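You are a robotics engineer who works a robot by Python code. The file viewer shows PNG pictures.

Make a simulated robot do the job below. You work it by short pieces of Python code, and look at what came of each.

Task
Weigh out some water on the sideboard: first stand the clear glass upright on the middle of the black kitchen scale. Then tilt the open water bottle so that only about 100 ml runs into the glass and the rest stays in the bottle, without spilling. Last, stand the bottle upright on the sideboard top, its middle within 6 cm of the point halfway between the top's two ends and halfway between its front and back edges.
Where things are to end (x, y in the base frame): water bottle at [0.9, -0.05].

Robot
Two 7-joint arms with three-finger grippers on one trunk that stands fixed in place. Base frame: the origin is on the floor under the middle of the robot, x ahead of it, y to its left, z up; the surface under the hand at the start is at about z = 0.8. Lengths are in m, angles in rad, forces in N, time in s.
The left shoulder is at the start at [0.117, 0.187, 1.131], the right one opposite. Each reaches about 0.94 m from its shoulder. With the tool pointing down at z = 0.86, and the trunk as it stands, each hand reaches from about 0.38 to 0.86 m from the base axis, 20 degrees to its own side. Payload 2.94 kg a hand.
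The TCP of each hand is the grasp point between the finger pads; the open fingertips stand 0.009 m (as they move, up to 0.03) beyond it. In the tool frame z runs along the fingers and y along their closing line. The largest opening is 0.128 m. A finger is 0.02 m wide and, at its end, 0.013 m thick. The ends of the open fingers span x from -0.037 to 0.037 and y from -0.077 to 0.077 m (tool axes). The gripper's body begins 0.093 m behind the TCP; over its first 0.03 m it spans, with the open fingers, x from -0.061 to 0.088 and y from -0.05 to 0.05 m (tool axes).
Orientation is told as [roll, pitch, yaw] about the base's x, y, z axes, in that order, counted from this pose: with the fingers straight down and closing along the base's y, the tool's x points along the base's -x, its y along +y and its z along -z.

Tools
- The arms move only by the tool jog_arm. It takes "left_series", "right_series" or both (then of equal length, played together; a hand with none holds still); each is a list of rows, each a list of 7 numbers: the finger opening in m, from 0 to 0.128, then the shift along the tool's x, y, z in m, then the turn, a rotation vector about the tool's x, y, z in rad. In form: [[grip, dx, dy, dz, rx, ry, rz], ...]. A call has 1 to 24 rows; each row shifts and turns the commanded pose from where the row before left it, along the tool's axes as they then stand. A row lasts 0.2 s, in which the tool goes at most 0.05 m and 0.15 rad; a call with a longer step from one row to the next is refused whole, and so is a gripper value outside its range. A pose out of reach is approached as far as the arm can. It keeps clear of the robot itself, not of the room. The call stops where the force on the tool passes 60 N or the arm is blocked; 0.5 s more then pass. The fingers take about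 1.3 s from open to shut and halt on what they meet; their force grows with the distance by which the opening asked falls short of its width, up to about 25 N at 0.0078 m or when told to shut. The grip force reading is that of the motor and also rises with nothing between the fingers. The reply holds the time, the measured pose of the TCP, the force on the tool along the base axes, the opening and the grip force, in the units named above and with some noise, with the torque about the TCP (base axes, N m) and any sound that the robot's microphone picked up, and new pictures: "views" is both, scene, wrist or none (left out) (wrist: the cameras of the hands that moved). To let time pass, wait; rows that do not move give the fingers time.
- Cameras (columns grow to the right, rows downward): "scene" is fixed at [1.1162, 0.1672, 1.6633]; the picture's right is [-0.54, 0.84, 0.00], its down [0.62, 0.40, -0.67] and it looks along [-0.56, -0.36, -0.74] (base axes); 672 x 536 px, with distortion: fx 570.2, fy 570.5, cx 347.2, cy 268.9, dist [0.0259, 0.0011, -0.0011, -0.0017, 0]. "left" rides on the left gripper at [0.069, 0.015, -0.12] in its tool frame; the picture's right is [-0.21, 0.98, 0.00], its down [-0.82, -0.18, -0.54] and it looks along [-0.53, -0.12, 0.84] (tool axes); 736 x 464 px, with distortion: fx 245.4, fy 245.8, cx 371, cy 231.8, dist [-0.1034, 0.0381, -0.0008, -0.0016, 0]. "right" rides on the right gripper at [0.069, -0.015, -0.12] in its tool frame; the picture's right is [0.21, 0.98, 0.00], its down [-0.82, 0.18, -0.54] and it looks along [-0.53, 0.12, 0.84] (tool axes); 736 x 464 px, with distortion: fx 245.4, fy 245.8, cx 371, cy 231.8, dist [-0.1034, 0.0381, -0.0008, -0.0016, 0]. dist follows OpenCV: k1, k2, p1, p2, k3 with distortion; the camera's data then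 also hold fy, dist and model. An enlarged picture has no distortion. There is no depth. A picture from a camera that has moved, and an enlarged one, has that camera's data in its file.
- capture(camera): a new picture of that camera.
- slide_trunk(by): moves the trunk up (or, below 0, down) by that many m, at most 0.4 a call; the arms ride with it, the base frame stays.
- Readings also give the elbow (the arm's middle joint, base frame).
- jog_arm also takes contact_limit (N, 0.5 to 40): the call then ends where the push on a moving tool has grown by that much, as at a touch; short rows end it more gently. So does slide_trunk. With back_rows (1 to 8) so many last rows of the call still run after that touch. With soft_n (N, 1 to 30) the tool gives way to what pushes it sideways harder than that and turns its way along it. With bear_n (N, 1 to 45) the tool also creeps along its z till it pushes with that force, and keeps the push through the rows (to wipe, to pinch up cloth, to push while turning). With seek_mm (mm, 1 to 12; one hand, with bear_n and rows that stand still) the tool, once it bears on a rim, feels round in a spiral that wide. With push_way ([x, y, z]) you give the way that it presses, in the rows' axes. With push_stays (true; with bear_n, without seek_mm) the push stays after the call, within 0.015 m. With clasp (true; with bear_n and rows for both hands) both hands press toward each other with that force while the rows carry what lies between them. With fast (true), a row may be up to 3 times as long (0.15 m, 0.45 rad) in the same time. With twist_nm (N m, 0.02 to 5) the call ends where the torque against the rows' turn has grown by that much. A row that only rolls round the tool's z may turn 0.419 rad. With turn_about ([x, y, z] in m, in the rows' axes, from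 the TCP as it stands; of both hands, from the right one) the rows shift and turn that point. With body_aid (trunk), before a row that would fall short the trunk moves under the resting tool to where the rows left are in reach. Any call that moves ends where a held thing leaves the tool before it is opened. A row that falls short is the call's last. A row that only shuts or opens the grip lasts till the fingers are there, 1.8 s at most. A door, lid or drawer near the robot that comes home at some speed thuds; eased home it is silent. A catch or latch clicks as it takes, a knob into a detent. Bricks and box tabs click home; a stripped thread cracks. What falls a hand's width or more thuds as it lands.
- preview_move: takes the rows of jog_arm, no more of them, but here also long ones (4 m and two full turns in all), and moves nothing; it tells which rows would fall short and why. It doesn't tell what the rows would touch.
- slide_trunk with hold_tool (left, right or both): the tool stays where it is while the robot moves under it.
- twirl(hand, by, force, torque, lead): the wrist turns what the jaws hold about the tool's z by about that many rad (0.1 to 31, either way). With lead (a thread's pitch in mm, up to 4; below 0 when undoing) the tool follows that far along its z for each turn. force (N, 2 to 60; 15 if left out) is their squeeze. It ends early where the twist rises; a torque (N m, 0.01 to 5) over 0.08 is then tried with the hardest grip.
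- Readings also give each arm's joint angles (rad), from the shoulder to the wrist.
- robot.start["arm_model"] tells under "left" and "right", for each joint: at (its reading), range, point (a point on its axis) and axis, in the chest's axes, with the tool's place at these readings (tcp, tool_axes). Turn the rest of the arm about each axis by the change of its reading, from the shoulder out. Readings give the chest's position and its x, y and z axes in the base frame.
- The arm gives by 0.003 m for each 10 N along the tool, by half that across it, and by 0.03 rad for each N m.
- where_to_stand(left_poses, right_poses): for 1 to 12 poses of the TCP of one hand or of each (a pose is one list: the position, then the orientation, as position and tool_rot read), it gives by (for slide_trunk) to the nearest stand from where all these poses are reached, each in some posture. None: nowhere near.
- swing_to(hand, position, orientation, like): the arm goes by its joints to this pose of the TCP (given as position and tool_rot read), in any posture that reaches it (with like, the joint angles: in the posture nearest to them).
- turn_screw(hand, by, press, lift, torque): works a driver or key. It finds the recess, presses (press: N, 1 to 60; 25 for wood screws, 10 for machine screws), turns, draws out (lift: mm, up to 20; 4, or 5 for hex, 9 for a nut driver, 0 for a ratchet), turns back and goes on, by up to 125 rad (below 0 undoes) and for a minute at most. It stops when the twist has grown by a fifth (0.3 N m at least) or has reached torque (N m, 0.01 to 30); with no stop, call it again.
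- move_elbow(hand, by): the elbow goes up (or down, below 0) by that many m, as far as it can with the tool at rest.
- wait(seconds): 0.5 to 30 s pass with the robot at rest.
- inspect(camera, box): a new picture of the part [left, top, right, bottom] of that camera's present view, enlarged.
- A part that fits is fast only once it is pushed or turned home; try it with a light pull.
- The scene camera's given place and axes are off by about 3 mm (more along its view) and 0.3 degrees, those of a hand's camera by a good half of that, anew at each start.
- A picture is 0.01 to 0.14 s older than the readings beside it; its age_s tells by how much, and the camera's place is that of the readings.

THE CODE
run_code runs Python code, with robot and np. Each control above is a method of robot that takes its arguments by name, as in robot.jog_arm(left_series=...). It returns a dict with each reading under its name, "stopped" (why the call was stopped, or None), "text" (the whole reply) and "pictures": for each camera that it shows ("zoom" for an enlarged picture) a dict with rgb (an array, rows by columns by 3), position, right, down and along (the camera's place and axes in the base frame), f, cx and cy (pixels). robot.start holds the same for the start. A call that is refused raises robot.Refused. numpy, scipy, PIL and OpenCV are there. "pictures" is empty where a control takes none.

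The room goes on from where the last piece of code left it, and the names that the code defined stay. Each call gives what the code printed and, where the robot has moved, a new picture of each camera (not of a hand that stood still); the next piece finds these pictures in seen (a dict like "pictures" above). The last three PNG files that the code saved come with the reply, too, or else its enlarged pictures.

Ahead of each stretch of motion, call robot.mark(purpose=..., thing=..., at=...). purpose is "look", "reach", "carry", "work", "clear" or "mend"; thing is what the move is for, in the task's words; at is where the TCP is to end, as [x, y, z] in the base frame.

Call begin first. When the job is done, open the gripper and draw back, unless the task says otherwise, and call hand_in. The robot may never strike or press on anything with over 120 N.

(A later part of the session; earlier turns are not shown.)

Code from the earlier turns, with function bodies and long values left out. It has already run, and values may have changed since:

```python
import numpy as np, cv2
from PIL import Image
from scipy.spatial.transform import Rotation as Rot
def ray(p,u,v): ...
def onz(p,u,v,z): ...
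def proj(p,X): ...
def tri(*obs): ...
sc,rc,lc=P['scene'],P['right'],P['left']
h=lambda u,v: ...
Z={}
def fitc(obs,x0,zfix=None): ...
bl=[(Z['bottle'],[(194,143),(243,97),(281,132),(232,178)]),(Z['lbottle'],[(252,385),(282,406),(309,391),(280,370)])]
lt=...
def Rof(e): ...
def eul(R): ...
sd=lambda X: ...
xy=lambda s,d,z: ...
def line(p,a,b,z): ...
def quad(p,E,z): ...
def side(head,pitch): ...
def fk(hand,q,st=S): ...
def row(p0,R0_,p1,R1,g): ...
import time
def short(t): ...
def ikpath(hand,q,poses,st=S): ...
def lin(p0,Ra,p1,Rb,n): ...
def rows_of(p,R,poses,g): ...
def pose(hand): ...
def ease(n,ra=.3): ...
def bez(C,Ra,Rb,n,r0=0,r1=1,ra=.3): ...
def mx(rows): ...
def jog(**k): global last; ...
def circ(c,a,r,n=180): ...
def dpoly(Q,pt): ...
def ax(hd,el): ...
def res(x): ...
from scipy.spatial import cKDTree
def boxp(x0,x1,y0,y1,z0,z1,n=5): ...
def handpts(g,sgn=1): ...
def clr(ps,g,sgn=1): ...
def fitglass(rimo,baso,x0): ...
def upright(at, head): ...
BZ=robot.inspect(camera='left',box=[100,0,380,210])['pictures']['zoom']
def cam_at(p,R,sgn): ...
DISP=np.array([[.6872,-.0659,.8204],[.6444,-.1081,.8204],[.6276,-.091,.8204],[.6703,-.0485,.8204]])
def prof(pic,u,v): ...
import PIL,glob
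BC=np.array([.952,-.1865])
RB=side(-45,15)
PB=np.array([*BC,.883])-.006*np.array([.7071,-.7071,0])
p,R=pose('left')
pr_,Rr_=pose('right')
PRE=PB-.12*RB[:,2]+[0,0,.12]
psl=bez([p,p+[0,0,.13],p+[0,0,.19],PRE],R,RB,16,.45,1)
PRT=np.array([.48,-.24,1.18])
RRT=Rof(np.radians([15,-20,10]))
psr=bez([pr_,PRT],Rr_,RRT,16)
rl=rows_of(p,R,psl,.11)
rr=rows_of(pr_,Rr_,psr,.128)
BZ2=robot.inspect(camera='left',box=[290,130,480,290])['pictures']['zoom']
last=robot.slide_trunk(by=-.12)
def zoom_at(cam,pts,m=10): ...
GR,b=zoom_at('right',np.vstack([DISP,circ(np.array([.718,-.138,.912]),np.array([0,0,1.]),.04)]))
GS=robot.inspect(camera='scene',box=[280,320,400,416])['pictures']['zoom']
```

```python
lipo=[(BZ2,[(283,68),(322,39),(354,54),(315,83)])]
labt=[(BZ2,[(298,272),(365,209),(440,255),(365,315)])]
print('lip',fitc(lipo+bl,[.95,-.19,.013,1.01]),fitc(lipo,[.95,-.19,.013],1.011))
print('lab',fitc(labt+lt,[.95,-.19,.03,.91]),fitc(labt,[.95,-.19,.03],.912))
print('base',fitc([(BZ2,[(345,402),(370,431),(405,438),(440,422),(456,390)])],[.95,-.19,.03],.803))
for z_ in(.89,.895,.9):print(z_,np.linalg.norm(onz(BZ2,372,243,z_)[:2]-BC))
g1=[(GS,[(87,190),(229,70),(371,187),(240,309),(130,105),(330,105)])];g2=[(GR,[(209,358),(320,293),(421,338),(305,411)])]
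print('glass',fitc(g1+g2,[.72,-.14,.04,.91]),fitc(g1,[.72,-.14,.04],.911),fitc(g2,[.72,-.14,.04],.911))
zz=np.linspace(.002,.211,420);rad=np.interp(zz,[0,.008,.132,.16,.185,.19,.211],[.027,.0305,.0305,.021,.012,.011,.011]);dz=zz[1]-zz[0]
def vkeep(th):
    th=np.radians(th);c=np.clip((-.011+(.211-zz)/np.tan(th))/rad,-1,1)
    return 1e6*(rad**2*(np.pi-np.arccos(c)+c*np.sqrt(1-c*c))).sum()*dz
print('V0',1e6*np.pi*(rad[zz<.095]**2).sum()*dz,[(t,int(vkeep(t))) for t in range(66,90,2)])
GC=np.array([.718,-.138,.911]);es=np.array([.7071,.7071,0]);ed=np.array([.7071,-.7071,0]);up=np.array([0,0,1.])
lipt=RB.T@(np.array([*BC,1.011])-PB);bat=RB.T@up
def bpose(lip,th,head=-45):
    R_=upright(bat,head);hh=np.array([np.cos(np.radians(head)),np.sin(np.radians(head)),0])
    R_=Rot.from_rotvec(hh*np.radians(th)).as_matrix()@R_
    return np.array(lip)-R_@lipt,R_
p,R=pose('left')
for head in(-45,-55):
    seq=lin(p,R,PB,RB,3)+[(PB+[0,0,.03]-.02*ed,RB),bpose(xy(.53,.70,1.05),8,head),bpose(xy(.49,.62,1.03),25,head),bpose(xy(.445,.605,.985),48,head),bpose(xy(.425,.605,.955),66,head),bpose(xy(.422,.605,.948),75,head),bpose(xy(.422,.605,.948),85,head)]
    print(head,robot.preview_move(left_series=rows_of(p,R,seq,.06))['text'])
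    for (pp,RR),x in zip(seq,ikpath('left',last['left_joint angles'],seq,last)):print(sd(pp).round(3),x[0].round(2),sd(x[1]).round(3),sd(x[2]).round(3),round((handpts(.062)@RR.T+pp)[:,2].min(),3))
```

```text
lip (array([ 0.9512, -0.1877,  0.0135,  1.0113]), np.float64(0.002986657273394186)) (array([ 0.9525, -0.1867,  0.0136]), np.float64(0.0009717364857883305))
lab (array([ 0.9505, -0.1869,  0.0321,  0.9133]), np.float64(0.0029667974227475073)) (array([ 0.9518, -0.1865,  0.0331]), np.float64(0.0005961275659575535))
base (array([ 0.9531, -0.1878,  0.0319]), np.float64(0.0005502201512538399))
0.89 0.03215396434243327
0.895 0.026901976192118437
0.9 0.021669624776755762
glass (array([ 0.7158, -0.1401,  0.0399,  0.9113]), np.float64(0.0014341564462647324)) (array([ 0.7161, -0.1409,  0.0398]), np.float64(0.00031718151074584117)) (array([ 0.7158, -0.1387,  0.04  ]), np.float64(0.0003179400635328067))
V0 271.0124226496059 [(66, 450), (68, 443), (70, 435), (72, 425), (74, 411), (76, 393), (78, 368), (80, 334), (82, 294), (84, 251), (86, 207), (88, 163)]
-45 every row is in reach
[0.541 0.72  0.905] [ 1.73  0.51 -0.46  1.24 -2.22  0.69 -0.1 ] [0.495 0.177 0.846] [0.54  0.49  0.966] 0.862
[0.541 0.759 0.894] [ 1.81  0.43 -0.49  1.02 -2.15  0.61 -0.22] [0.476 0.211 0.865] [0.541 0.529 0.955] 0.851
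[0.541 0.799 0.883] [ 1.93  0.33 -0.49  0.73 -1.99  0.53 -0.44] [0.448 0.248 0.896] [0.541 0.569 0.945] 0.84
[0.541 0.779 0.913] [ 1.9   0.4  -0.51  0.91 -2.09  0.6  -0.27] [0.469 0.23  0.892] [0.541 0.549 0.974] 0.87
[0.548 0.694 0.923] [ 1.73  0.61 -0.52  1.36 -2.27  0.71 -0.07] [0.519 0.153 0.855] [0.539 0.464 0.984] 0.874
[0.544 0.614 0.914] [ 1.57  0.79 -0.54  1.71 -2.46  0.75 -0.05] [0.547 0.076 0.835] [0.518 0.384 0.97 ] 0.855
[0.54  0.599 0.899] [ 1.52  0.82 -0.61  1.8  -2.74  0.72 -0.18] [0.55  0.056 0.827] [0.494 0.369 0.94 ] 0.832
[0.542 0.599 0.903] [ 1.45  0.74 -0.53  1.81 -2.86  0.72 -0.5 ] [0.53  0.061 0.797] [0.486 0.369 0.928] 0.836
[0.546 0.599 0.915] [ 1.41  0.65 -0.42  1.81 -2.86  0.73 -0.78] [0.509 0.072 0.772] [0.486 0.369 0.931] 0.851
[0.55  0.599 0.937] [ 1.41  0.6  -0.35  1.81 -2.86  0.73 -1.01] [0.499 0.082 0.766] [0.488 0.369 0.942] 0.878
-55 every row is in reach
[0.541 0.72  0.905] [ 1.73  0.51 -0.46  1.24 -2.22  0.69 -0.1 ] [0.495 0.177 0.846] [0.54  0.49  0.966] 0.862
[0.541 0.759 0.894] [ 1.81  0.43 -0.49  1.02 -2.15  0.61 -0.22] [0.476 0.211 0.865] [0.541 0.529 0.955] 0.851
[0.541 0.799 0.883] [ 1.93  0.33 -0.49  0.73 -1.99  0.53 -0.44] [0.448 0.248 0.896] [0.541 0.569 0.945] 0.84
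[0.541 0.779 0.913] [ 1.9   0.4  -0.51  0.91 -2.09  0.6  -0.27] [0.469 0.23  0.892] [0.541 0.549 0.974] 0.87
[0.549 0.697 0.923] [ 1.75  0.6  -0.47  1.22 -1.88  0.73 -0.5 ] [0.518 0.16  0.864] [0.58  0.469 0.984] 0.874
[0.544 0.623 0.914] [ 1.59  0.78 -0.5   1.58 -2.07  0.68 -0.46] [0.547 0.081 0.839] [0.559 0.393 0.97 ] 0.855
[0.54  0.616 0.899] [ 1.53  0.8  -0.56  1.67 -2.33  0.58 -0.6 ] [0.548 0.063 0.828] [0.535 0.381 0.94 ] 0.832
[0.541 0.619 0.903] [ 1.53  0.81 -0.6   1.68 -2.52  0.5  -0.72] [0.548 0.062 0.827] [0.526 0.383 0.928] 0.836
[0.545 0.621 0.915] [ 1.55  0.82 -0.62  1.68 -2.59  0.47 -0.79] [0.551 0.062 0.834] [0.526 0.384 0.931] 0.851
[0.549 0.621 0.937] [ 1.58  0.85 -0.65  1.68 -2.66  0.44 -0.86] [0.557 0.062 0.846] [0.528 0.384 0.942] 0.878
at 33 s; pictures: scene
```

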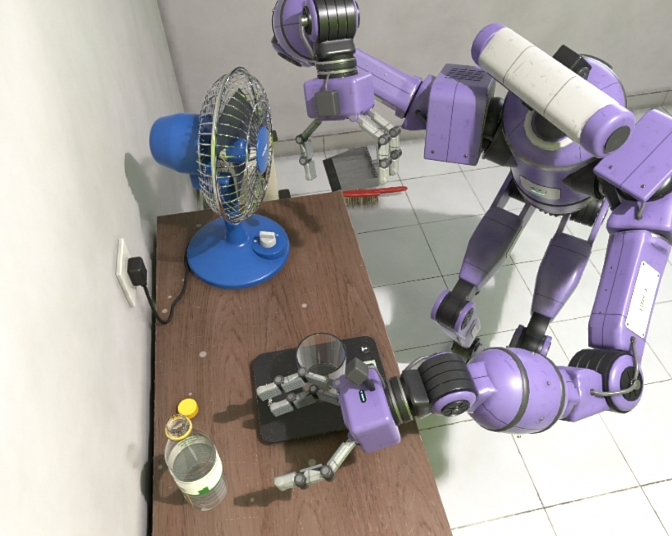

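```python
BC=np.array([.9522,-.187]);GC=np.array([.7165,-.139,.911])
PB=np.array([*BC,.882])-.007*ed
p,R=pose('left')
ps=bez([p,PB],R,RB,10)
robot.mark(purpose='reach',thing='water bottle',at=PB.tolist())
last=robot.jog_arm(left_series=rows_of(p,R,ps,np.linspace(.108,.088,10)))
p,R=pose('left');e=R.T@(np.array([*BC,p[2]])-p);print(last['stopped'],p,e,R.T@up,last['left_ft_force'])
if last['stopped'] is None and abs(e[1])<.003 and abs(e[2]-.007)<.005:
    jog(left_series=[[0,0,0,0,0,0,0]])
H1=robot.inspect(camera='left',box=[200,0,520,335])['pictures']['zoom'];Image.fromarray(H1['rgb']).save('a.png')
H2=robot.inspect(camera='scene',box=[130,390,290,520])['pictures']['zoom'];Image.fromarray(H2['rgb']).save('b.png')
H3=robot.inspect(camera='right',box=[240,235,370,330])['pictures']['zoom'];Image.fromarray(H3['rgb']).save('c.png')
```

```text
None [ 0.9476 -0.1844  0.8803] [ 0.0014 -0.0014  0.0049] [ 0.9644  0.0024 -0.2646] [0.3, -0.4, 0.0]
t: 36.9
left_position: [0.9475, -0.1842, 0.8801]
left_tool_rot: [0.014, 1.307, 2.37]
left_ft_force: [0.4, 0.3, -0.3]
left_mean force: [0.03, 0.07, -0.15]
left_wrist_torque: [-0.03, 0.01, 0.0]
left_gripper_width: 0.0595
left_grasp_force: 25.2
left_joint angles: [1.927, 0.321, -0.485, 0.719, -1.986, 0.524, -0.454]
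left_elbow: [0.4911, 0.1377, 0.8953]
right_position: [0.4799, -0.2387, 1.0602]
right_tool_rot: [0.262, -0.347, 0.174]
right_ft_force: [-0.2, 0.2, -0.1]
right_mean force: [0.02, 0.16, 0.05]
right_wrist_torque: [0.02, -0.03, -0.01]
right_gripper_width: 0.1279
right_grasp_force: 0.1
right_joint angles: [0.929, 1.937, 0.515, 2.025, 2.194, -1.604, 0.682]
right_elbow: [0.2149, -0.5287, 1.1086]
left joints allow a turn about the tool's z of: [2.618, -3.84]
trunk travel left (down, up): [-0.201, 0.346]
chest position: [0.0959, 0.0008, 1.0009]
chest axes: [[0.7707, 0.0, -0.6372], [0.0, 1.0, 0.0], [0.6372, 0.0, 0.7707]]
stops so far: 1
at 37 s; pictures: scene, left, a.png, b.png, c.png
```

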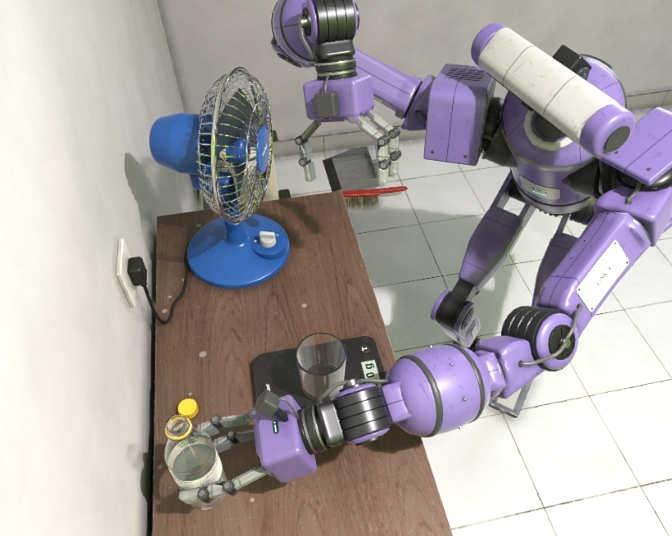

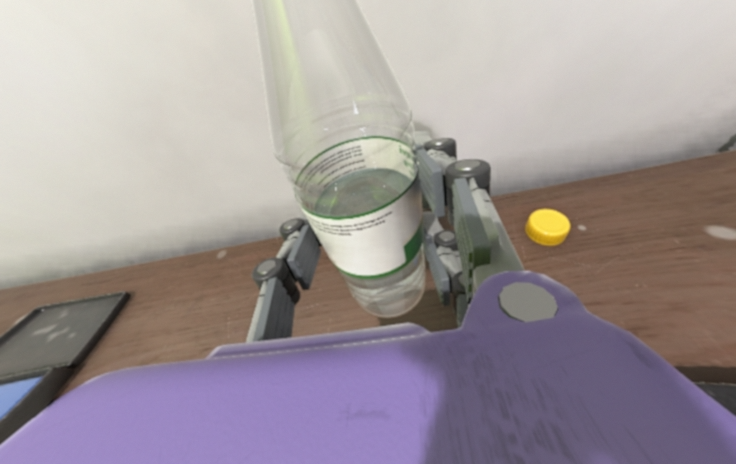

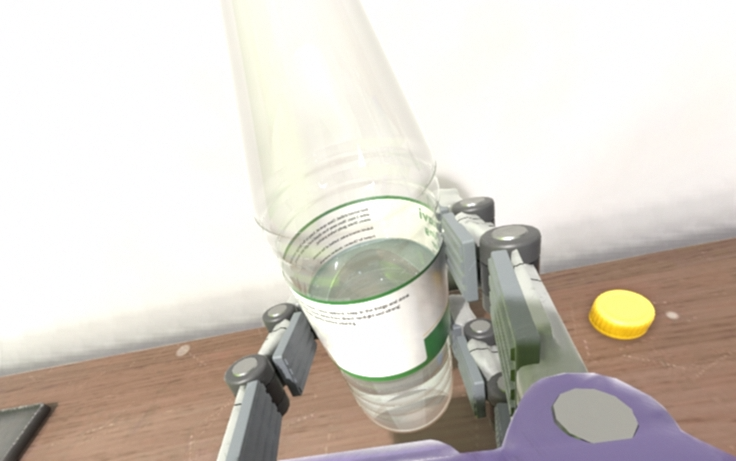

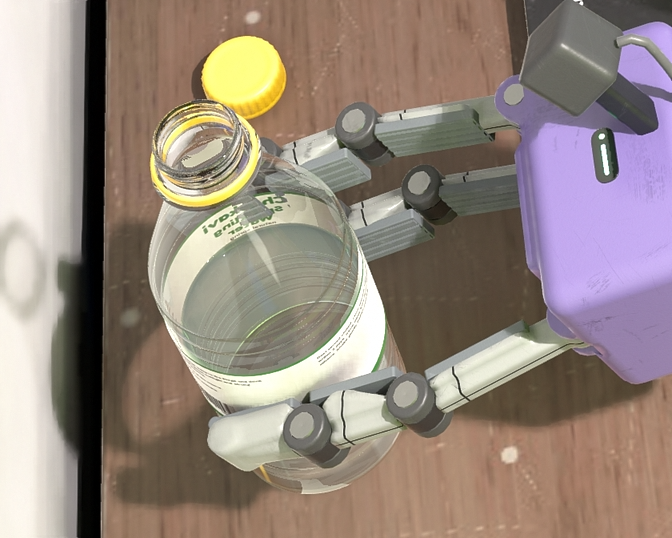

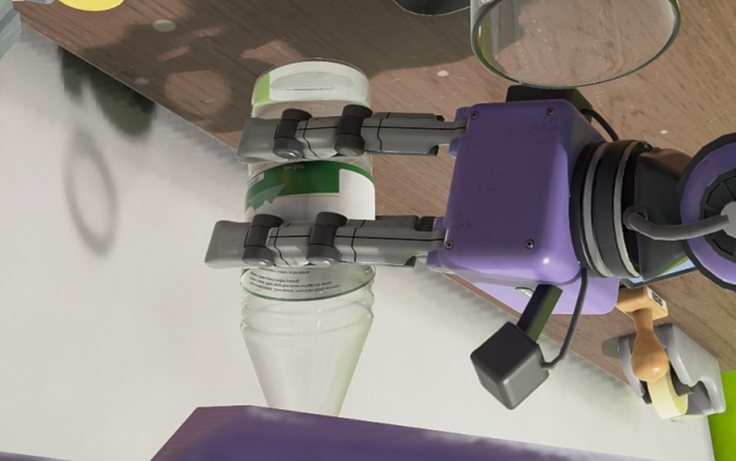

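```python
from PIL import ImageFont,ImageDraw
p,R=pose('left')
print('lip now',fitc([(H2,[(152,146),(203,99),(243,136),(192,183)])],[.95,-.19,.013],1.011),'before',fitc(bl[:1],[.95,-.19,.013],1.011))
lipt=R.T@(np.array([*BC,1.011])-p);bat=R.T@up;bbt=R.T@(np.array([*BC,.8])-p);lipt[1]=0;bat[1]=0;bbt[1]=0;bat/=np.linalg.norm(bat);print(lipt,bat,bbt)
DR=np.array([onz(GR,u,v,.8204) for u,v in[(476,164),(436,68),(494,50),(529,145)]])
def norm(m):
    ys,xs=np.nonzero(m);m=m[ys.min():ys.max()+1,xs.min():xs.max()+1].astype(np.float32)
    a=cv2.GaussianBlur(np.pad(cv2.resize(m,(24,36),interpolation=cv2.INTER_AREA),3),(0,0),1.5).ravel();a-=a.mean()
    return a/np.linalg.norm(a),m.shape[1]/m.shape[0]
TP=[]
for dg in range(10):
    for sw in(1,3):
        im=Image.new('L',(160,180));ImageDraw.Draw(im).text((20,10),str(dg),font=ImageFont.load_default(120),fill=255,stroke_width=sw);TP.append((dg,norm(np.array(im)>128)[0]))
    im=np.zeros((180,160),np.uint8);cv2.putText(im,str(dg),(20,140),cv2.FONT_HERSHEY_SIMPLEX,4,255,13);TP.append((dg,norm(im>128)[0]))
def rect(pic,D):
    q=proj(pic,D).astype(np.float32);M=cv2.getPerspectiveTransform(q,np.float32([[20,20],[260,20],[260,116],[20,116]]))
    return cv2.warpPerspective(pic['rgb'],M,(280,136))
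def ocr(im,learn=None):
    g=cv2.GaussianBlur(cv2.cvtColor(im,cv2.COLOR_RGB2GRAY),(0,0),.8);c=g[30:106,30:250]
    th=(np.percentile(c,4)+np.percentile(c,60))/2
    n,lab,st,ce=cv2.connectedComponentsWithStats((g<th).astype(np.uint8))
    cs=sorted([i for i in range(1,n) if 35<st[i,3]<85 and st[i,2]<60 and st[i,4]>150],key=lambda i:st[i,0])
    cs=[i for i in cs if ce[i,0]<190]
    out=[];sc_=[]
    for k,i in enumerate(cs):
        v,asp=norm(lab==i)
        if learn:TP.append((int(learn[k]),v))
        s=np.zeros(10)-1
        for dg,t in TP:s[dg]=max(s[dg],v@t)
        if asp<.42:s[1]=1
        o=np.argsort(-s);out.append(str(o[0]));sc_.append((round(float(s[o[0]]),2),round(float(s[o[0]]-s[o[1]]),2)))
    return (int(''.join(out)) if out else None),sc_
def readscale():
    z=robot.inspect(camera='right',box=[300,165,440,285])['pictures']['zoom'];im=rect(z,DR);v,s=ocr(im);return v,s,im,z
t0=time.time();v,s,im,z=readscale();print(v,s,time.time()-t0);t0=time.time();ocr(im);print(time.time()-t0)
im2=rect(Z['scale'],DISP);print(ocr(im2))
Image.fromarray(np.vstack([im,im2])).save('a.png')
HEAD=-57;hh=np.array([np.cos(np.radians(HEAD)),np.sin(np.radians(HEAD)),0]);pd_=np.cross(hh,up);print('pour dir',pd_)
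LIP=GC-.013*pd_+[0,0,.038]
bz=np.linspace(0,.211,54);bo_=np.interp(bz,[0,.132,.16,.185,.190,.191,.198,.199,.211],[.032,.032,.022,.013,.013,.017,.017,.014,.014])
GT=cKDTree(np.vstack([circ(GC-[0,0,k],up,.04-k*.06,120) for k in np.linspace(0,.09,19)]))
def bclear(pp,RR):
    B_=np.vstack([circ(pp+RR@(bbt+z_*bat),RR@bat,r_,40) for z_,r_ in zip(bz,bo_)]);H=handpts(.062)@RR.T+pp
    return [round(float(x),3) for x in(GT.query(B_)[0].min(),B_[:,2].min(),GT.query(H)[0].min(),H[:,2].min())]
for th in(70,80,85,90,94):print(th,bclear(*bpose(LIP,th,HEAD)))
```

```text
lip now (array([ 0.9507, -0.1902,  0.0135]), np.float64(0.00013811279409950243)) before (array([ 0.9501, -0.1913,  0.013 ]), np.float64(0.0002023850557944882))
[ 0.1278  0.     -0.029 ] [ 0.9654  0.     -0.2607] [-0.0759  0.      0.026 ]
270 [(0.93, 0.22), (0.95, 0.29), (0.96, 0.12)] 1.2499942779541016
0.0012462139129638672
(9, [(0.98, 0.1), (0.9, 0.11)])
pour dir [-0.8387 -0.5446  0.    ]
70 [0.009, 0.847, 0.04, 0.838]
80 [0.016, 0.881, 0.043, 0.864]
85 [0.02, 0.899, 0.043, 0.878]
90 [0.022, 0.917, 0.043, 0.893]
94 [0.023, 0.923, 0.044, 0.898]
at 37 s; pictures: a.png
```

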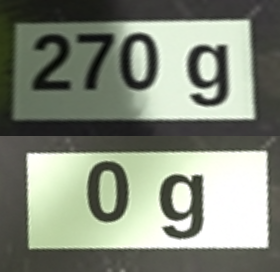

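```python
def ocr(im,learn=None):
    g=cv2.GaussianBlur(cv2.cvtColor(im,cv2.COLOR_RGB2GRAY),(0,0),.8).astype(np.float32)
    bg=cv2.morphologyEx(g,cv2.MORPH_CLOSE,cv2.getStructuringElement(cv2.MORPH_ELLIPSE,(23,23)))
    lo=np.percentile(g[30:106,30:250],4)
    n,lab,st,ce=cv2.connectedComponentsWithStats(((g<(bg+lo)/2)&(bg>lo+45)).astype(np.uint8))
    cs=sorted([i for i in range(1,n) if 45<st[i,3]<70 and 15<st[i,2]<55 and st[i,4]>350 and ce[i,0]<182],key=lambda i:st[i,0])
    out=[];sc_=[]
    for k,i in enumerate(cs):
        v,asp=norm(lab==i);s=np.zeros(10)-1
        for dg,t in TP:s[dg]=max(s[dg],v@t)
        o=np.argsort(-s);out.append(str(o[0]));sc_.append((round(float(s[o[0]]),2),round(float(s[o[0]]-s[o[1]]),2)))
    return (int(''.join(out)) if len(out)==3 else None),sc_
m=np.zeros((110,80),np.uint8);cv2.fillPoly(m,[np.array([[5,100],[5,85],[30,85],[30,17],[6,32],[6,16],[31,0],[50,0],[50,85],[73,85],[73,100]])],1);TP.append((1,norm(m>0)[0]))
print(ocr(im))
def lipat(th): return GC-.009*pd_+[0,0,np.interp(th,[70,76,83,90],[.052,.045,.037,.035])]
p,R=pose('left')
P1=p+[0,0,.022]-.004*ed
Te,Re=bpose(lipat(76),76,HEAD)
def carry_path(p,R):
    pp=bez([p,p+[0,0,.035]-.03*ed,Te-.03*pd_+[0,0,.02]+.03*ed,Te],R,R,24);out=[]
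    for (x,_),t in zip(pp,ease(24)):
        w=np.clip((t-.1)/.9,0,1)**1.5
        out.append((x,bpose(LIP,76*w,-45+(HEAD+45)*t)[1]))
    return out
psC=carry_path(P1,R);print([bclear(*x) for x in psC]);pv=robot.preview_move(left_series=rows_of(p,R,psC,0))['text'];print(pv,mx(rows_of(P1,R,psC,0)))
assert pv.startswith('every') and min(bclear(*x)[0] for x in psC)>.012
robot.mark(purpose='carry',thing='water bottle',at=Te.tolist())
I0=robot.capture(camera='left')['pictures']['left']['rgb']
last=robot.jog_arm(left_series=rows_of(p,R,bez([p,P1],R,R,5),0));print(last['stopped'],last['left_ft_force'],last['left_gripper_width'])
I1=robot.capture(camera='left')['pictures']['left']['rgb']
def slip(I1):
    r_=cv2.matchTemplate(I1[180:305,305:425],I0[205:280,330:400],cv2.TM_CCOEFF_NORMED);_,mxv,_,loc=cv2.minMaxLoc(r_);return loc[0]-25,loc[1]-25,round(mxv,2)
sl=slip(I1);print(sl)
if last['stopped'] is None and abs(sl[0])<=2 and abs(sl[1])<=2:
    p,R=pose('left');jog(left_series=rows_of(p,R,carry_path(p,R),0))
    print(slip(robot.capture(camera='left')['pictures']['left']['rgb']))
v,s,im,z=readscale();print(v,s);Image.fromarray(z['rgb']).save('a.png')
z2=robot.inspect(camera='scene',box=[220,310,420,470])['pictures']['zoom'];Image.fromarray(z2['rgb']).save('b.png')
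```

```text
(270, [(0.95, 0.25), (0.97, 0.35), (0.99, 0.15)])
[[0.164, 0.823, 0.044, 0.86], [0.162, 0.825, 0.044, 0.862], [0.159, 0.828, 0.045, 0.865], [0.155, 0.832, 0.046, 0.869], [0.15, 0.836, 0.049, 0.873], [0.145, 0.839, 0.051, 0.875], [0.139, 0.841, 0.054, 0.877], [0.134, 0.843, 0.058, 0.878], [0.128, 0.844, 0.061, 0.878], [0.123, 0.846, 0.063, 0.878], [0.117, 0.847, 0.065, 0.878], [0.111, 0.848, 0.062, 0.877], [0.104, 0.849, 0.06, 0.875], [0.097, 0.85, 0.056, 0.873], [0.088, 0.852, 0.051, 0.871], [0.079, 0.855, 0.046, 0.869], [0.07, 0.857, 0.041, 0.867], [0.061, 0.86, 0.039, 0.865], [0.051, 0.864, 0.039, 0.864], [0.04, 0.867, 0.041, 0.863], [0.031, 0.87, 0.042, 0.862], [0.023, 0.872, 0.043, 0.861], [0.018, 0.873, 0.043, 0.861], [0.017, 0.874, 0.043, 0.861]]
every row is in reach (24, np.float64(0.0096), np.float64(0.1026))
None [-0.2, -0.6, -2.6] 0.0595
(0, 0, 1.0)
t: 43.8
left_position: [0.8274, -0.0608, 0.9247]
left_tool_rot: [-1.505, 0.236, 0.847]
left_ft_force: [0.0, 0.4, -2.4]
left_wrist_torque: [-0.02, -0.01, -0.03]
left_gripper_width: 0.0595
left_grasp_force: 25.0
left_joint angles: [1.59, 0.841, -0.66, 1.653, -2.525, 0.429, -0.834]
left_elbow: [0.4398, 0.347, 0.8484]
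right_position: [0.4802, -0.2387, 1.06]
right_tool_rot: [0.262, -0.347, 0.174]
right_ft_force: [-0.4, -0.4, 1.2]
right_wrist_torque: [-0.01, -0.01, 0.0]
right_gripper_width: 0.1279
right_grasp_force: 0.0
right_joint angles: [0.929, 1.937, 0.515, 2.026, 2.194, -1.604, 0.682]
right_elbow: [0.2126, -0.5272, 1.1109]
left joints allow a turn about the tool's z of: [0.349, -4.363]
trunk travel left (down, up): [-0.201, 0.346]
chest position: [0.0962, 0.0008, 1.0009]
chest axes: [[0.7705, 0.0, -0.6374], [0.0, 1.0, 0.0], [0.6374, 0.0, 0.7705]]
stops so far: 1
(-5, -25, 0.28)
270 [(0.95, 0.25), (0.97, 0.36), (0.99, 0.12)]
at 44 s; pictures: scene, left, a.png, b.png
```

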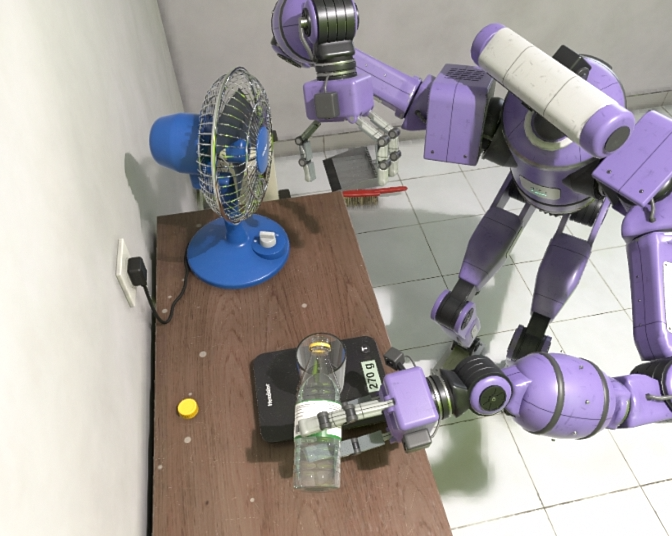

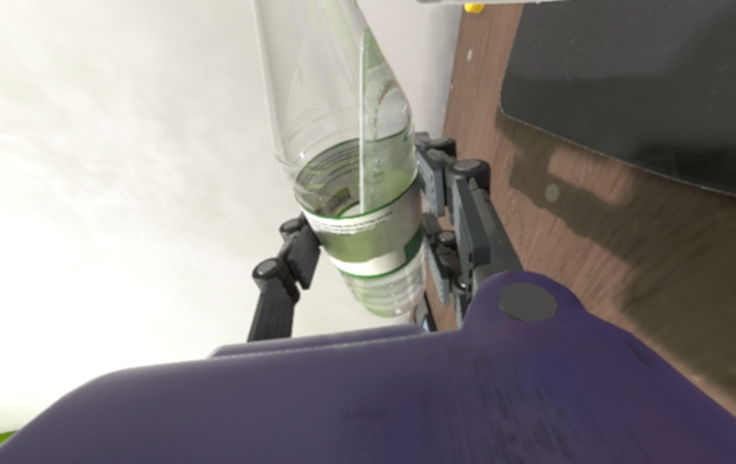

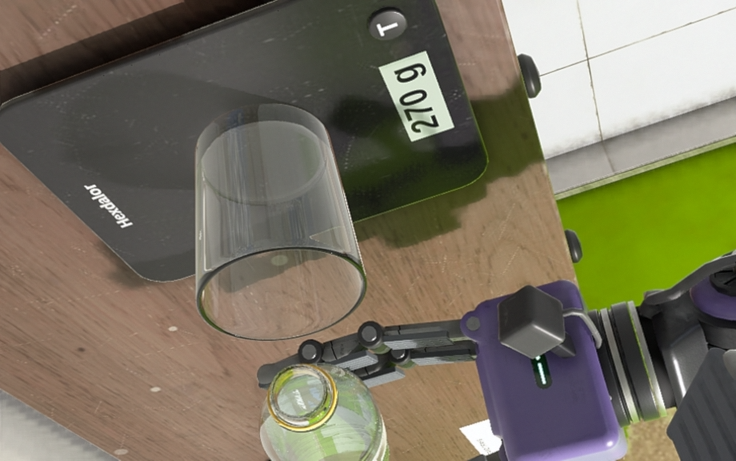

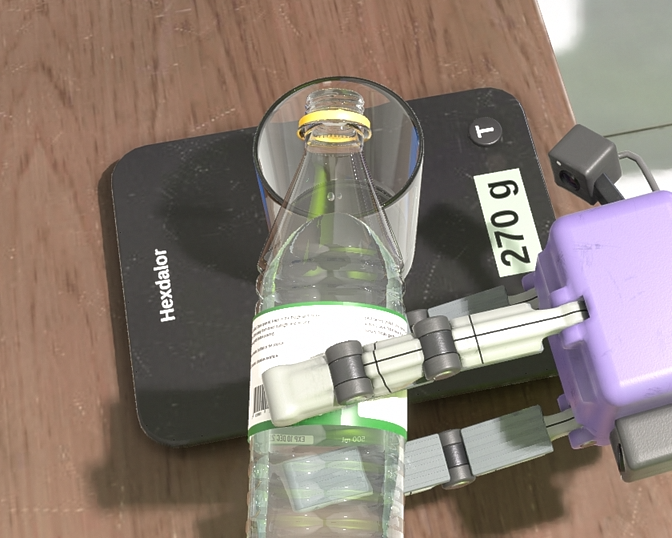

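```python
X,e=tri((z2,336,97),(z,300,390));p,R=pose('left');print('lip',X,e,'model',p+R@lipt,'want',lipat(76),'tilt',np.degrees(np.arccos((R@bat)[2])))
assert np.linalg.norm(X[:2]-GC[:2])<.015 and abs(X[2]-lipat(76)[2])<.007
DS=np.array([onz(z2,u,v_,.8204) for u,v_ in[(497,277),(472,176),(519,168),(547,267)]])
def read2():
    zz_=robot.inspect(camera='scene',box=[220,310,420,470])['pictures']['zoom'];im=rect(zz_,DS);v,s=ocr(im);return v,s,im,zz_
print(read2()[:2])
TH=76.
def trows(ths):
    return rows_of(*bpose(lipat(TH),TH,HEAD),[bpose(lipat(t),t,HEAD) for t in ths],0)
print(robot.preview_move(left_series=trows([80,84,88,92,95,90,85,80,76]))['text'])
def mtilt():return float(np.degrees(np.arccos((pose('left')[1]@bat)[2])))
def tilt(ths):
    global TH,last
    last=robot.jog_arm(left_series=trows(ths))
    if last['stopped']:
        print('STOP',last['stopped']);TH=mtilt();return False
    TH=ths[-1];return True
def back():
    for k in range(3):
        if tilt([TH+(76-TH)*w for w in(.3,.62,.88,1)]):break
LOG=[];PICS=[]
def pour(goal=370,m0=270):
    hist=[(last['t'],m0)];fails=0
    for i in range(70):
        v,s,im,zz_=readscale();ok=lambda v,s:v is not None and hist[-1][1]-4<=v<=hist[-1][1]+45 and min(x[0] for x in s)>.75
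        if not ok(v,s):v,s,im,zz_=read2()
        PICS.append((im,zz_['rgb']));LOG.append((last['t'],round(TH,2),round(mtilt(),2),v,min([x[1] for x in s] or [0])))
        if not ok(v,s):print('unreadable',v,s);back();return
        if last['t']>hist[-1][0]:hist.append((last['t'],v))
        ref=[h_ for h_ in hist if h_[0]<=last['t']-.7];ref=ref[-1] if ref else hist[0]
        q=(v-ref[1])/max(last['t']-ref[0],.2);rem=goal-v
        if rem-q*.7<=1:back();return
        if v<=m0+1 and TH>=(88 if m0==270 else 93):print('no flow');return
        qs=np.clip(rem/2.2,5,16);mxs=min(.7,rem/45)
        d_=mxs if q<.7*qs else (mxs/2 if q<qs else (-.4 if q>1.7*qs else 0))
        if TH+d_>97:back();return
        if not tilt([TH+d_/2,TH+d_]):
            fails+=1
            if fails>2:back();return
    back()
robot.mark(purpose='work',thing='water bottle',at=bpose(lipat(89),89,HEAD)[0].tolist())
tilt([76.7,78,79.4,80.6,81.5])
try: pour()
except Exception as ex:
    print('error',ex);back()
for l in LOG:print(l)
print(last['text'])
v,s,im,z=readscale();print(v,s)
ims=[x[0] for x in PICS]+[im];ims+=[np.zeros_like(im)]*(-len(ims)%6)
Image.fromarray(np.vstack([np.hstack(ims[i:i+6]) for i in range(0,len(ims),6)])).resize((840,68*len(ims)//6)).save('a.png')
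Image.fromarray(np.vstack([PICS[len(PICS)*2//3][1],z['rgb']]) if PICS[len(PICS)*2//3][1].shape==z['rgb'].shape else z['rgb']).save('b.png')
```

```text
lip [ 0.7197 -0.1353  0.9585] [0.0019, 0.0019] model [ 0.7237 -0.1344  0.9564] want [ 0.724  -0.1341  0.956 ] tilt 75.97202386212827
(270, [(0.96, 0.27), (0.97, 0.37), (0.99, 0.12)])
every row is in reach
(45.9, 81.5, 81.47, 270, 0.12)
(46.6, 82.2, 82.24, 270, 0.13)
(47.2, 82.9, 82.72, 270, 0.13)
(47.8, 83.6, 83.62, 270, 0.14)
(48.5, 84.3, 84.18, 270, 0.13)
(49.3, 85.0, 84.97, 270, 0.13)
(50.1, 85.7, 85.86, 272, 0.26)
(50.8, 86.4, 86.36, 281, 0.1)
(51.5, 87.1, 86.87, 286, 0.08)
(52.2, 87.8, 87.72, 295, 0.11)
(52.7, 88.15, 88.18, 302, 0.13)
(53.6, 88.5, 88.21, 313, 0.14)
(54.1, 88.85, 88.82, 319, 0.15)
(54.7, 89.2, 89.28, 326, 0.07)
(55.6, 89.55, 89.66, 338, 0.1)
(56.6, 89.9, 90.13, 350, 0.11)
(57.2, 89.9, 90.27, 358, 0.1)
(57.7, 89.5, 89.75, 362, 0.07)
t: 59.0
left_position: [0.828, -0.0602, 0.9231]
left_tool_rot: [-1.504, 0.23, 0.848]
left_ft_force: [-0.5, -0.7, -2.1]
left_wrist_torque: [-0.01, 0.04, 0.02]
left_gripper_width: 0.0595
left_grasp_force: 24.3
left_joint angles: [1.574, 0.822, -0.627, 1.651, -2.503, 0.449, -0.888]
left_elbow: [0.4379, 0.3418, 0.8411]
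right_position: [0.4801, -0.2388, 1.0601]
right_tool_rot: [0.262, -0.347, 0.174]
right_ft_force: [-0.3, -0.6, 0.4]
right_wrist_torque: [0.01, -0.02, 0.0]
right_gripper_width: 0.1279
right_grasp_force: 0.1
right_joint angles: [0.929, 1.939, 0.515, 2.025, 2.194, -1.604, 0.682]
right_elbow: [0.2141, -0.5284, 1.1107]
left joints allow a turn about the tool's z of: [0.349, -4.363]
trunk travel left (down, up): [-0.201, 0.346]
chest position: [0.0962, 0.0008, 1.0006]
chest axes: [[0.7704, 0.0, -0.6376], [0.0, 1.0, 0.0], [0.6376, 0.0, 0.7704]]
stops so far: 1
362 [(0.95, 0.16), (0.98, 0.07), (0.96, 0.28)]
at 59 s; pictures: scene, a.png, b.png
```

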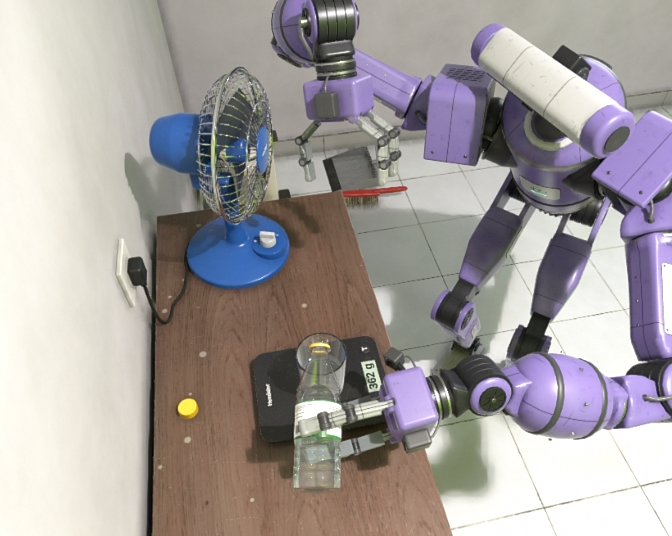

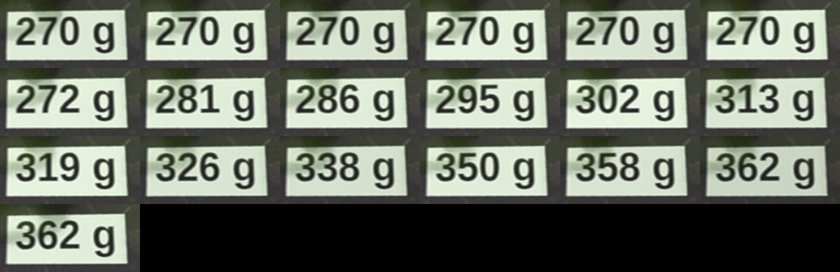

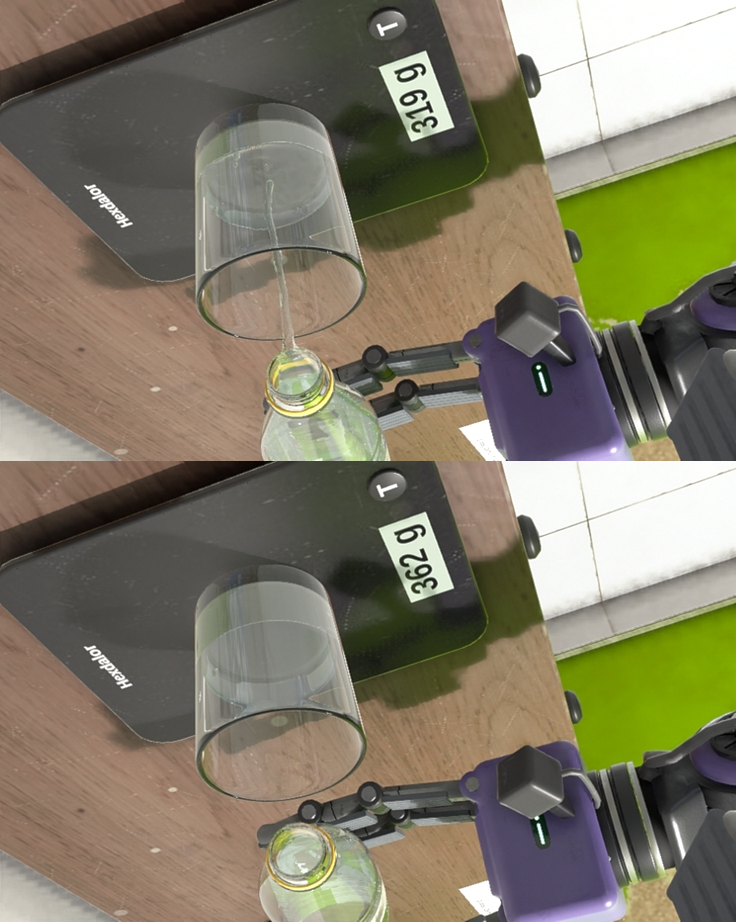

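```python
v,s,im,z=readscale();print('before',v)
robot.mark(purpose='work',thing='water bottle',at=bpose(lipat(89.5),89.5,HEAD)[0].tolist())
if v is not None and v<366:
    tilt(list(76+13.3*ease(9,.4)))
    try:
        prev=v
        for i in range(10):
            v,s,im,z=readscale();print(last['t'],round(TH,2),round(mtilt(),2),v)
            if v is None or v>=368 or v<360:break
            d_=.4 if v-prev<2 else .15;prev=v
            if not tilt([TH+d_/2,TH+d_]):break
    finally: back()
v,s,im,z=readscale();print(last['t'],v,mtilt());Image.fromarray(z['rgb']).save('a.png')
z2=robot.inspect(camera='scene',box=[220,310,420,500])['pictures']['zoom'];Image.fromarray(z2['rgb']).save('b.png')
H4=robot.inspect(camera='left',box=[200,0,520,335])['pictures']['zoom'];Image.fromarray(np.vstack([H1['rgb'],H4['rgb']])).save('c.png')
```

```text
before 362
61.3 89.3 89.42 362
61.9 89.7 89.42 362
62.7 90.1 90.06 366
63.2 90.25 90.06 369
64.3 372 75.98696222319812
at 65 s; pictures: scene, a.png, b.png, c.png
```

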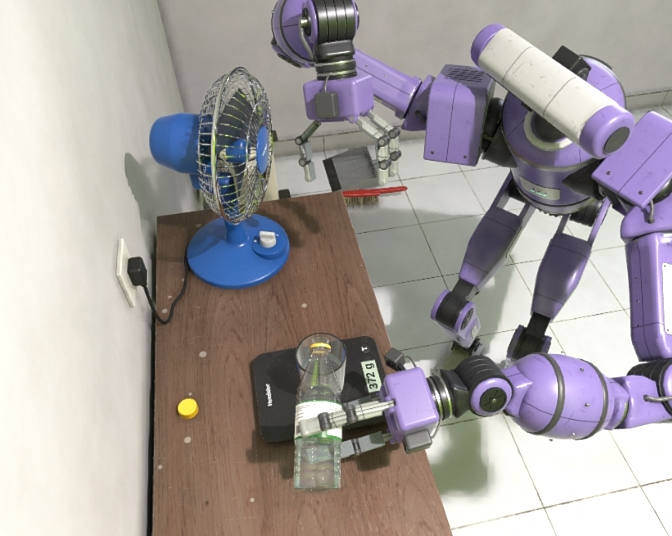

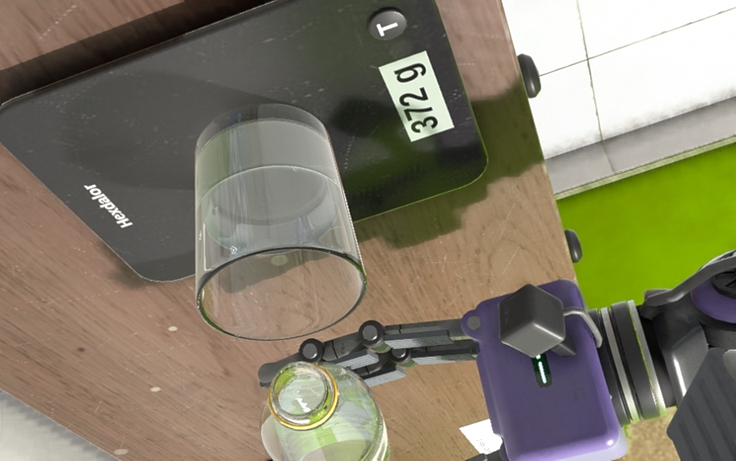

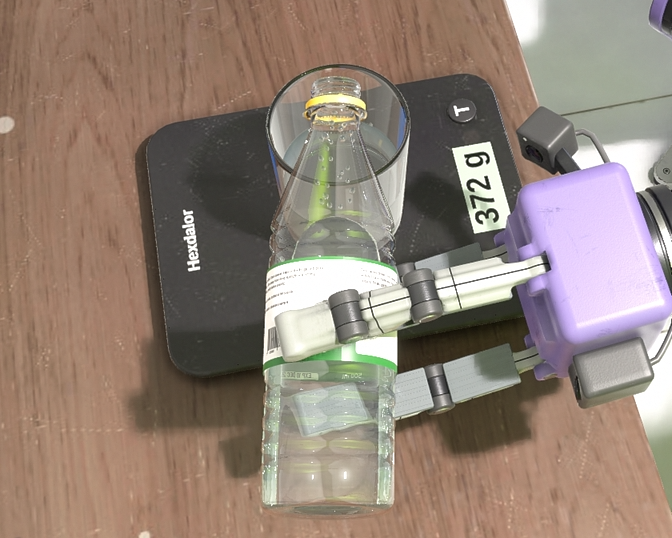

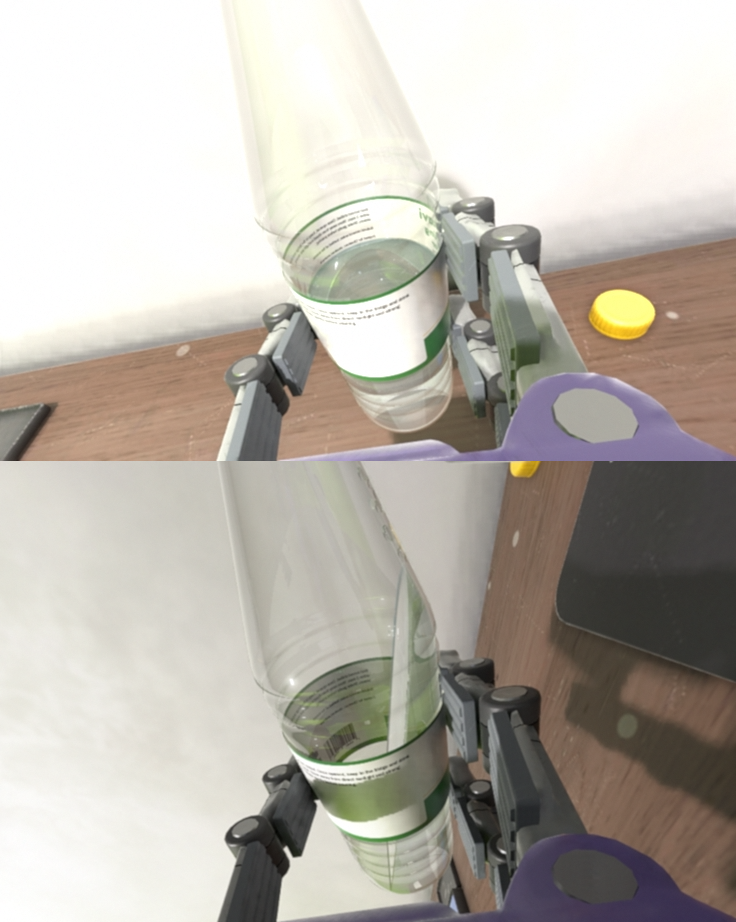

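```python
p,R=pose('left')
RE=upright(bat,-52);TE=np.array([.902,-.052,.808])-RE@bbt
pp=bez([p,p-.03*pd_+[0,0,.005],TE+[0,0,.04],TE],R,RE,20,0,.92)
rows=rows_of(p,R,pp,0);cl=np.array([bclear(*x) for x in pp]);pv=robot.preview_move(left_series=rows)['text'];print(mx(rows),pv,cl.tolist())
assert pv.startswith('every') and cl[:,0].min()>.012
robot.mark(purpose='carry',thing='water bottle',at=(TE-[0,0,.008]).tolist())
last=robot.jog_arm(left_series=rows)
p,R=pose('left');b=p+R@bbt;print(last['stopped'],b,R@bat,last['left_ft_force'])
if last['stopped'] is None and mtilt()<1.5:
    D_=b[2]-.7985
    ps=[(p-[0,0,D_*w],R) for w in(.2,.45,.65,.8,.9,1)]
    jog(left_series=rows_of(p,R,ps,0),contact_limit=3)
p,R=pose('left');print(p+R@bbt,R@bat)
z=robot.inspect(camera='right',box=[280,215,440,325])['pictures']['zoom'];Image.fromarray(z['rgb']).save('a.png')
H4=robot.inspect(camera='left',box=[200,0,520,335])['pictures']['zoom'];Image.fromarray(np.vstack([H1['rgb'],H4['rgb']])).save('c.png')
```

```text
(20, np.float64(0.006), np.float64(0.0922)) every row is in reach [[0.017, 0.872, 0.043, 0.859], [0.021, 0.87, 0.044, 0.858], [0.028, 0.866, 0.045, 0.858], [0.036, 0.862, 0.046, 0.857], [0.046, 0.858, 0.048, 0.857], [0.056, 0.854, 0.05, 0.857], [0.066, 0.849, 0.053, 0.857], [0.076, 0.846, 0.057, 0.857], [0.084, 0.842, 0.063, 0.858], [0.093, 0.838, 0.069, 0.859], [0.101, 0.835, 0.076, 0.859], [0.109, 0.832, 0.082, 0.859], [0.116, 0.828, 0.089, 0.859], [0.122, 0.825, 0.095, 0.858], [0.127, 0.821, 0.099, 0.856], [0.131, 0.818, 0.102, 0.854], [0.133, 0.815, 0.104, 0.852], [0.133, 0.811, 0.104, 0.848], [0.133, 0.809, 0.104, 0.846], [0.133, 0.808, 0.104, 0.845]]
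None [ 0.9049 -0.0499  0.8198] [-0.0398 -0.0291  0.9988] [-0.3, -0.5, -1.4]
[ 0.9049 -0.0499  0.8198] [-0.0398 -0.0291  0.9988]
at 69 s; pictures: scene, left, a.png, c.png
```

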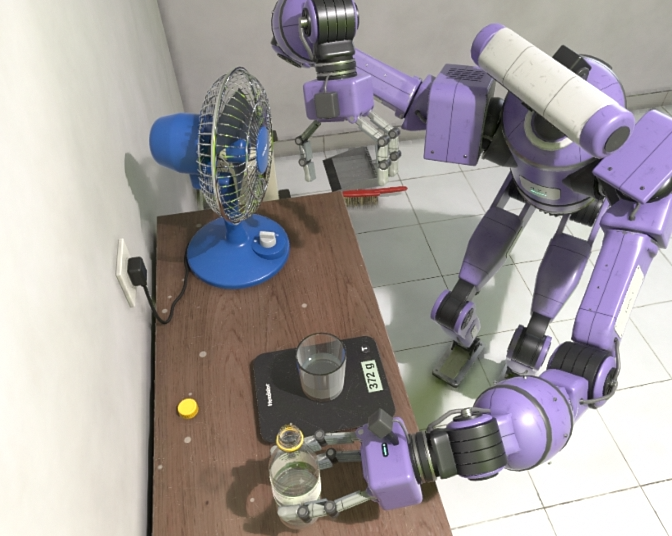

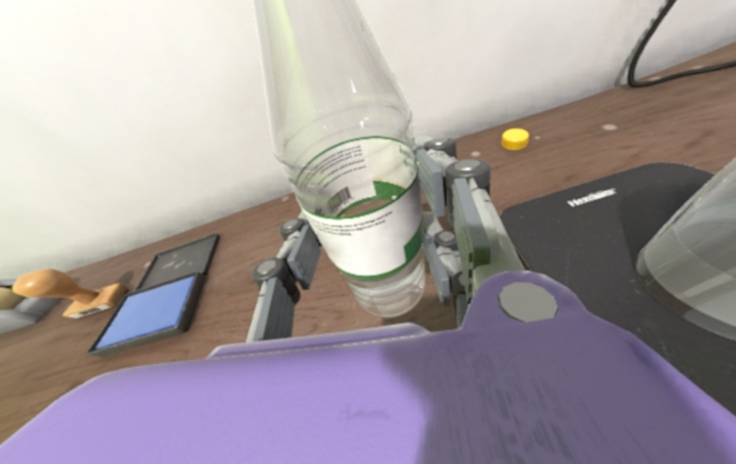

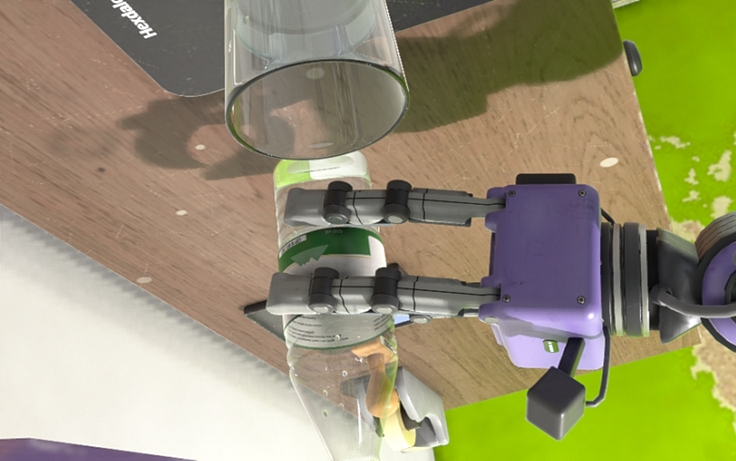

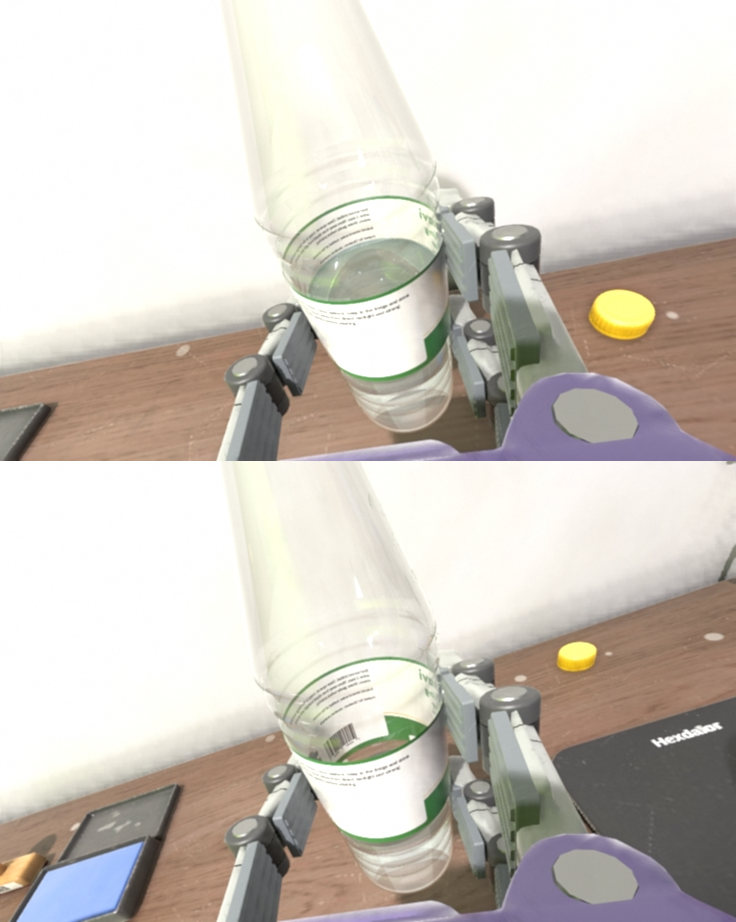

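```python
print(last['text'])
c=robot.capture(camera='left')['pictures']['left']
def pose_from_cam(c,sgn=1):
    m=cam_at(np.zeros(3),np.eye(3),sgn);M=np.stack([m['right'],m['down'],m['along']],1);W=np.stack([c['right'],c['down'],c['along']],1)
    R_=Rot.from_matrix(W@M.T).as_matrix();return c['position']-R_@m['position'],R_
pc,Rc=pose_from_cam(c);print(pc,pc+Rc@bbt,Rc@bat,TE)
T,RT,pts,axs=fk('left',last['left_joint angles'],last);print(T,[sd(x).round(3) for x in pts])
print(robot.preview_move(left_series=rows_of(pc,Rc,[(pc-[0,0,.02],RE)],0))['text'])
```

```text
t: 68.9
left_position: [0.8985, -0.048, 0.8998]
left_tool_rot: [-0.188, 1.304, 2.05]
left_ft_force: [-0.3, -0.5, -1.4]
left_wrist_torque: [-0.02, 0.02, -0.03]
left_gripper_width: 0.0595
left_grasp_force: 23.8
left_joint angles: [1.646, 0.443, -0.068, 1.187, -2.035, 0.951, -0.648]
left_elbow: [0.462, 0.2231, 0.8182]
left hand out of reach, approached as far as the arm can: row 17 (row 17: the arm would meet the robot's body; short by 0.004 m and 0.052 rad)
right_position: [0.4802, -0.2387, 1.0601]
right_tool_rot: [0.262, -0.347, 0.174]
right_ft_force: [0.7, -0.4, -0.1]
right_wrist_torque: [0.0, 0.01, -0.01]
right_gripper_width: 0.1279
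right_grasp_force: 0.1
right_joint angles: [0.929, 1.937, 0.515, 2.025, 2.194, -1.604, 0.682]
right_elbow: [0.2142, -0.527, 1.1084]
left joints allow a turn about the tool's z of: [2.443, -4.189]
trunk travel left (down, up): [-0.201, 0.346]
chest position: [0.097, -0.0006, 1.0006]
chest axes: [[0.7704, 0.0, -0.6376], [0.0, 1.0, 0.0], [0.6376, 0.0, 0.7704]]
stops so far: 1
[ 0.8983 -0.0467  0.8996] [ 0.9046 -0.0484  0.8196] [-0.0381 -0.0308  0.9988] [ 0.8987 -0.0478  0.8881]
[ 0.8985 -0.048   0.8999] [array([ 0.168, -0.009,  0.988]), array([ 0.236, -0.034,  0.991]), array([0.309, 0.021, 0.932]), array([0.484, 0.171, 0.818]), array([0.542, 0.262, 0.847]), array([0.627, 0.441, 0.961]), array([0.621, 0.494, 0.947])]
every row is in reach
at 69 s; pictures: scene
```

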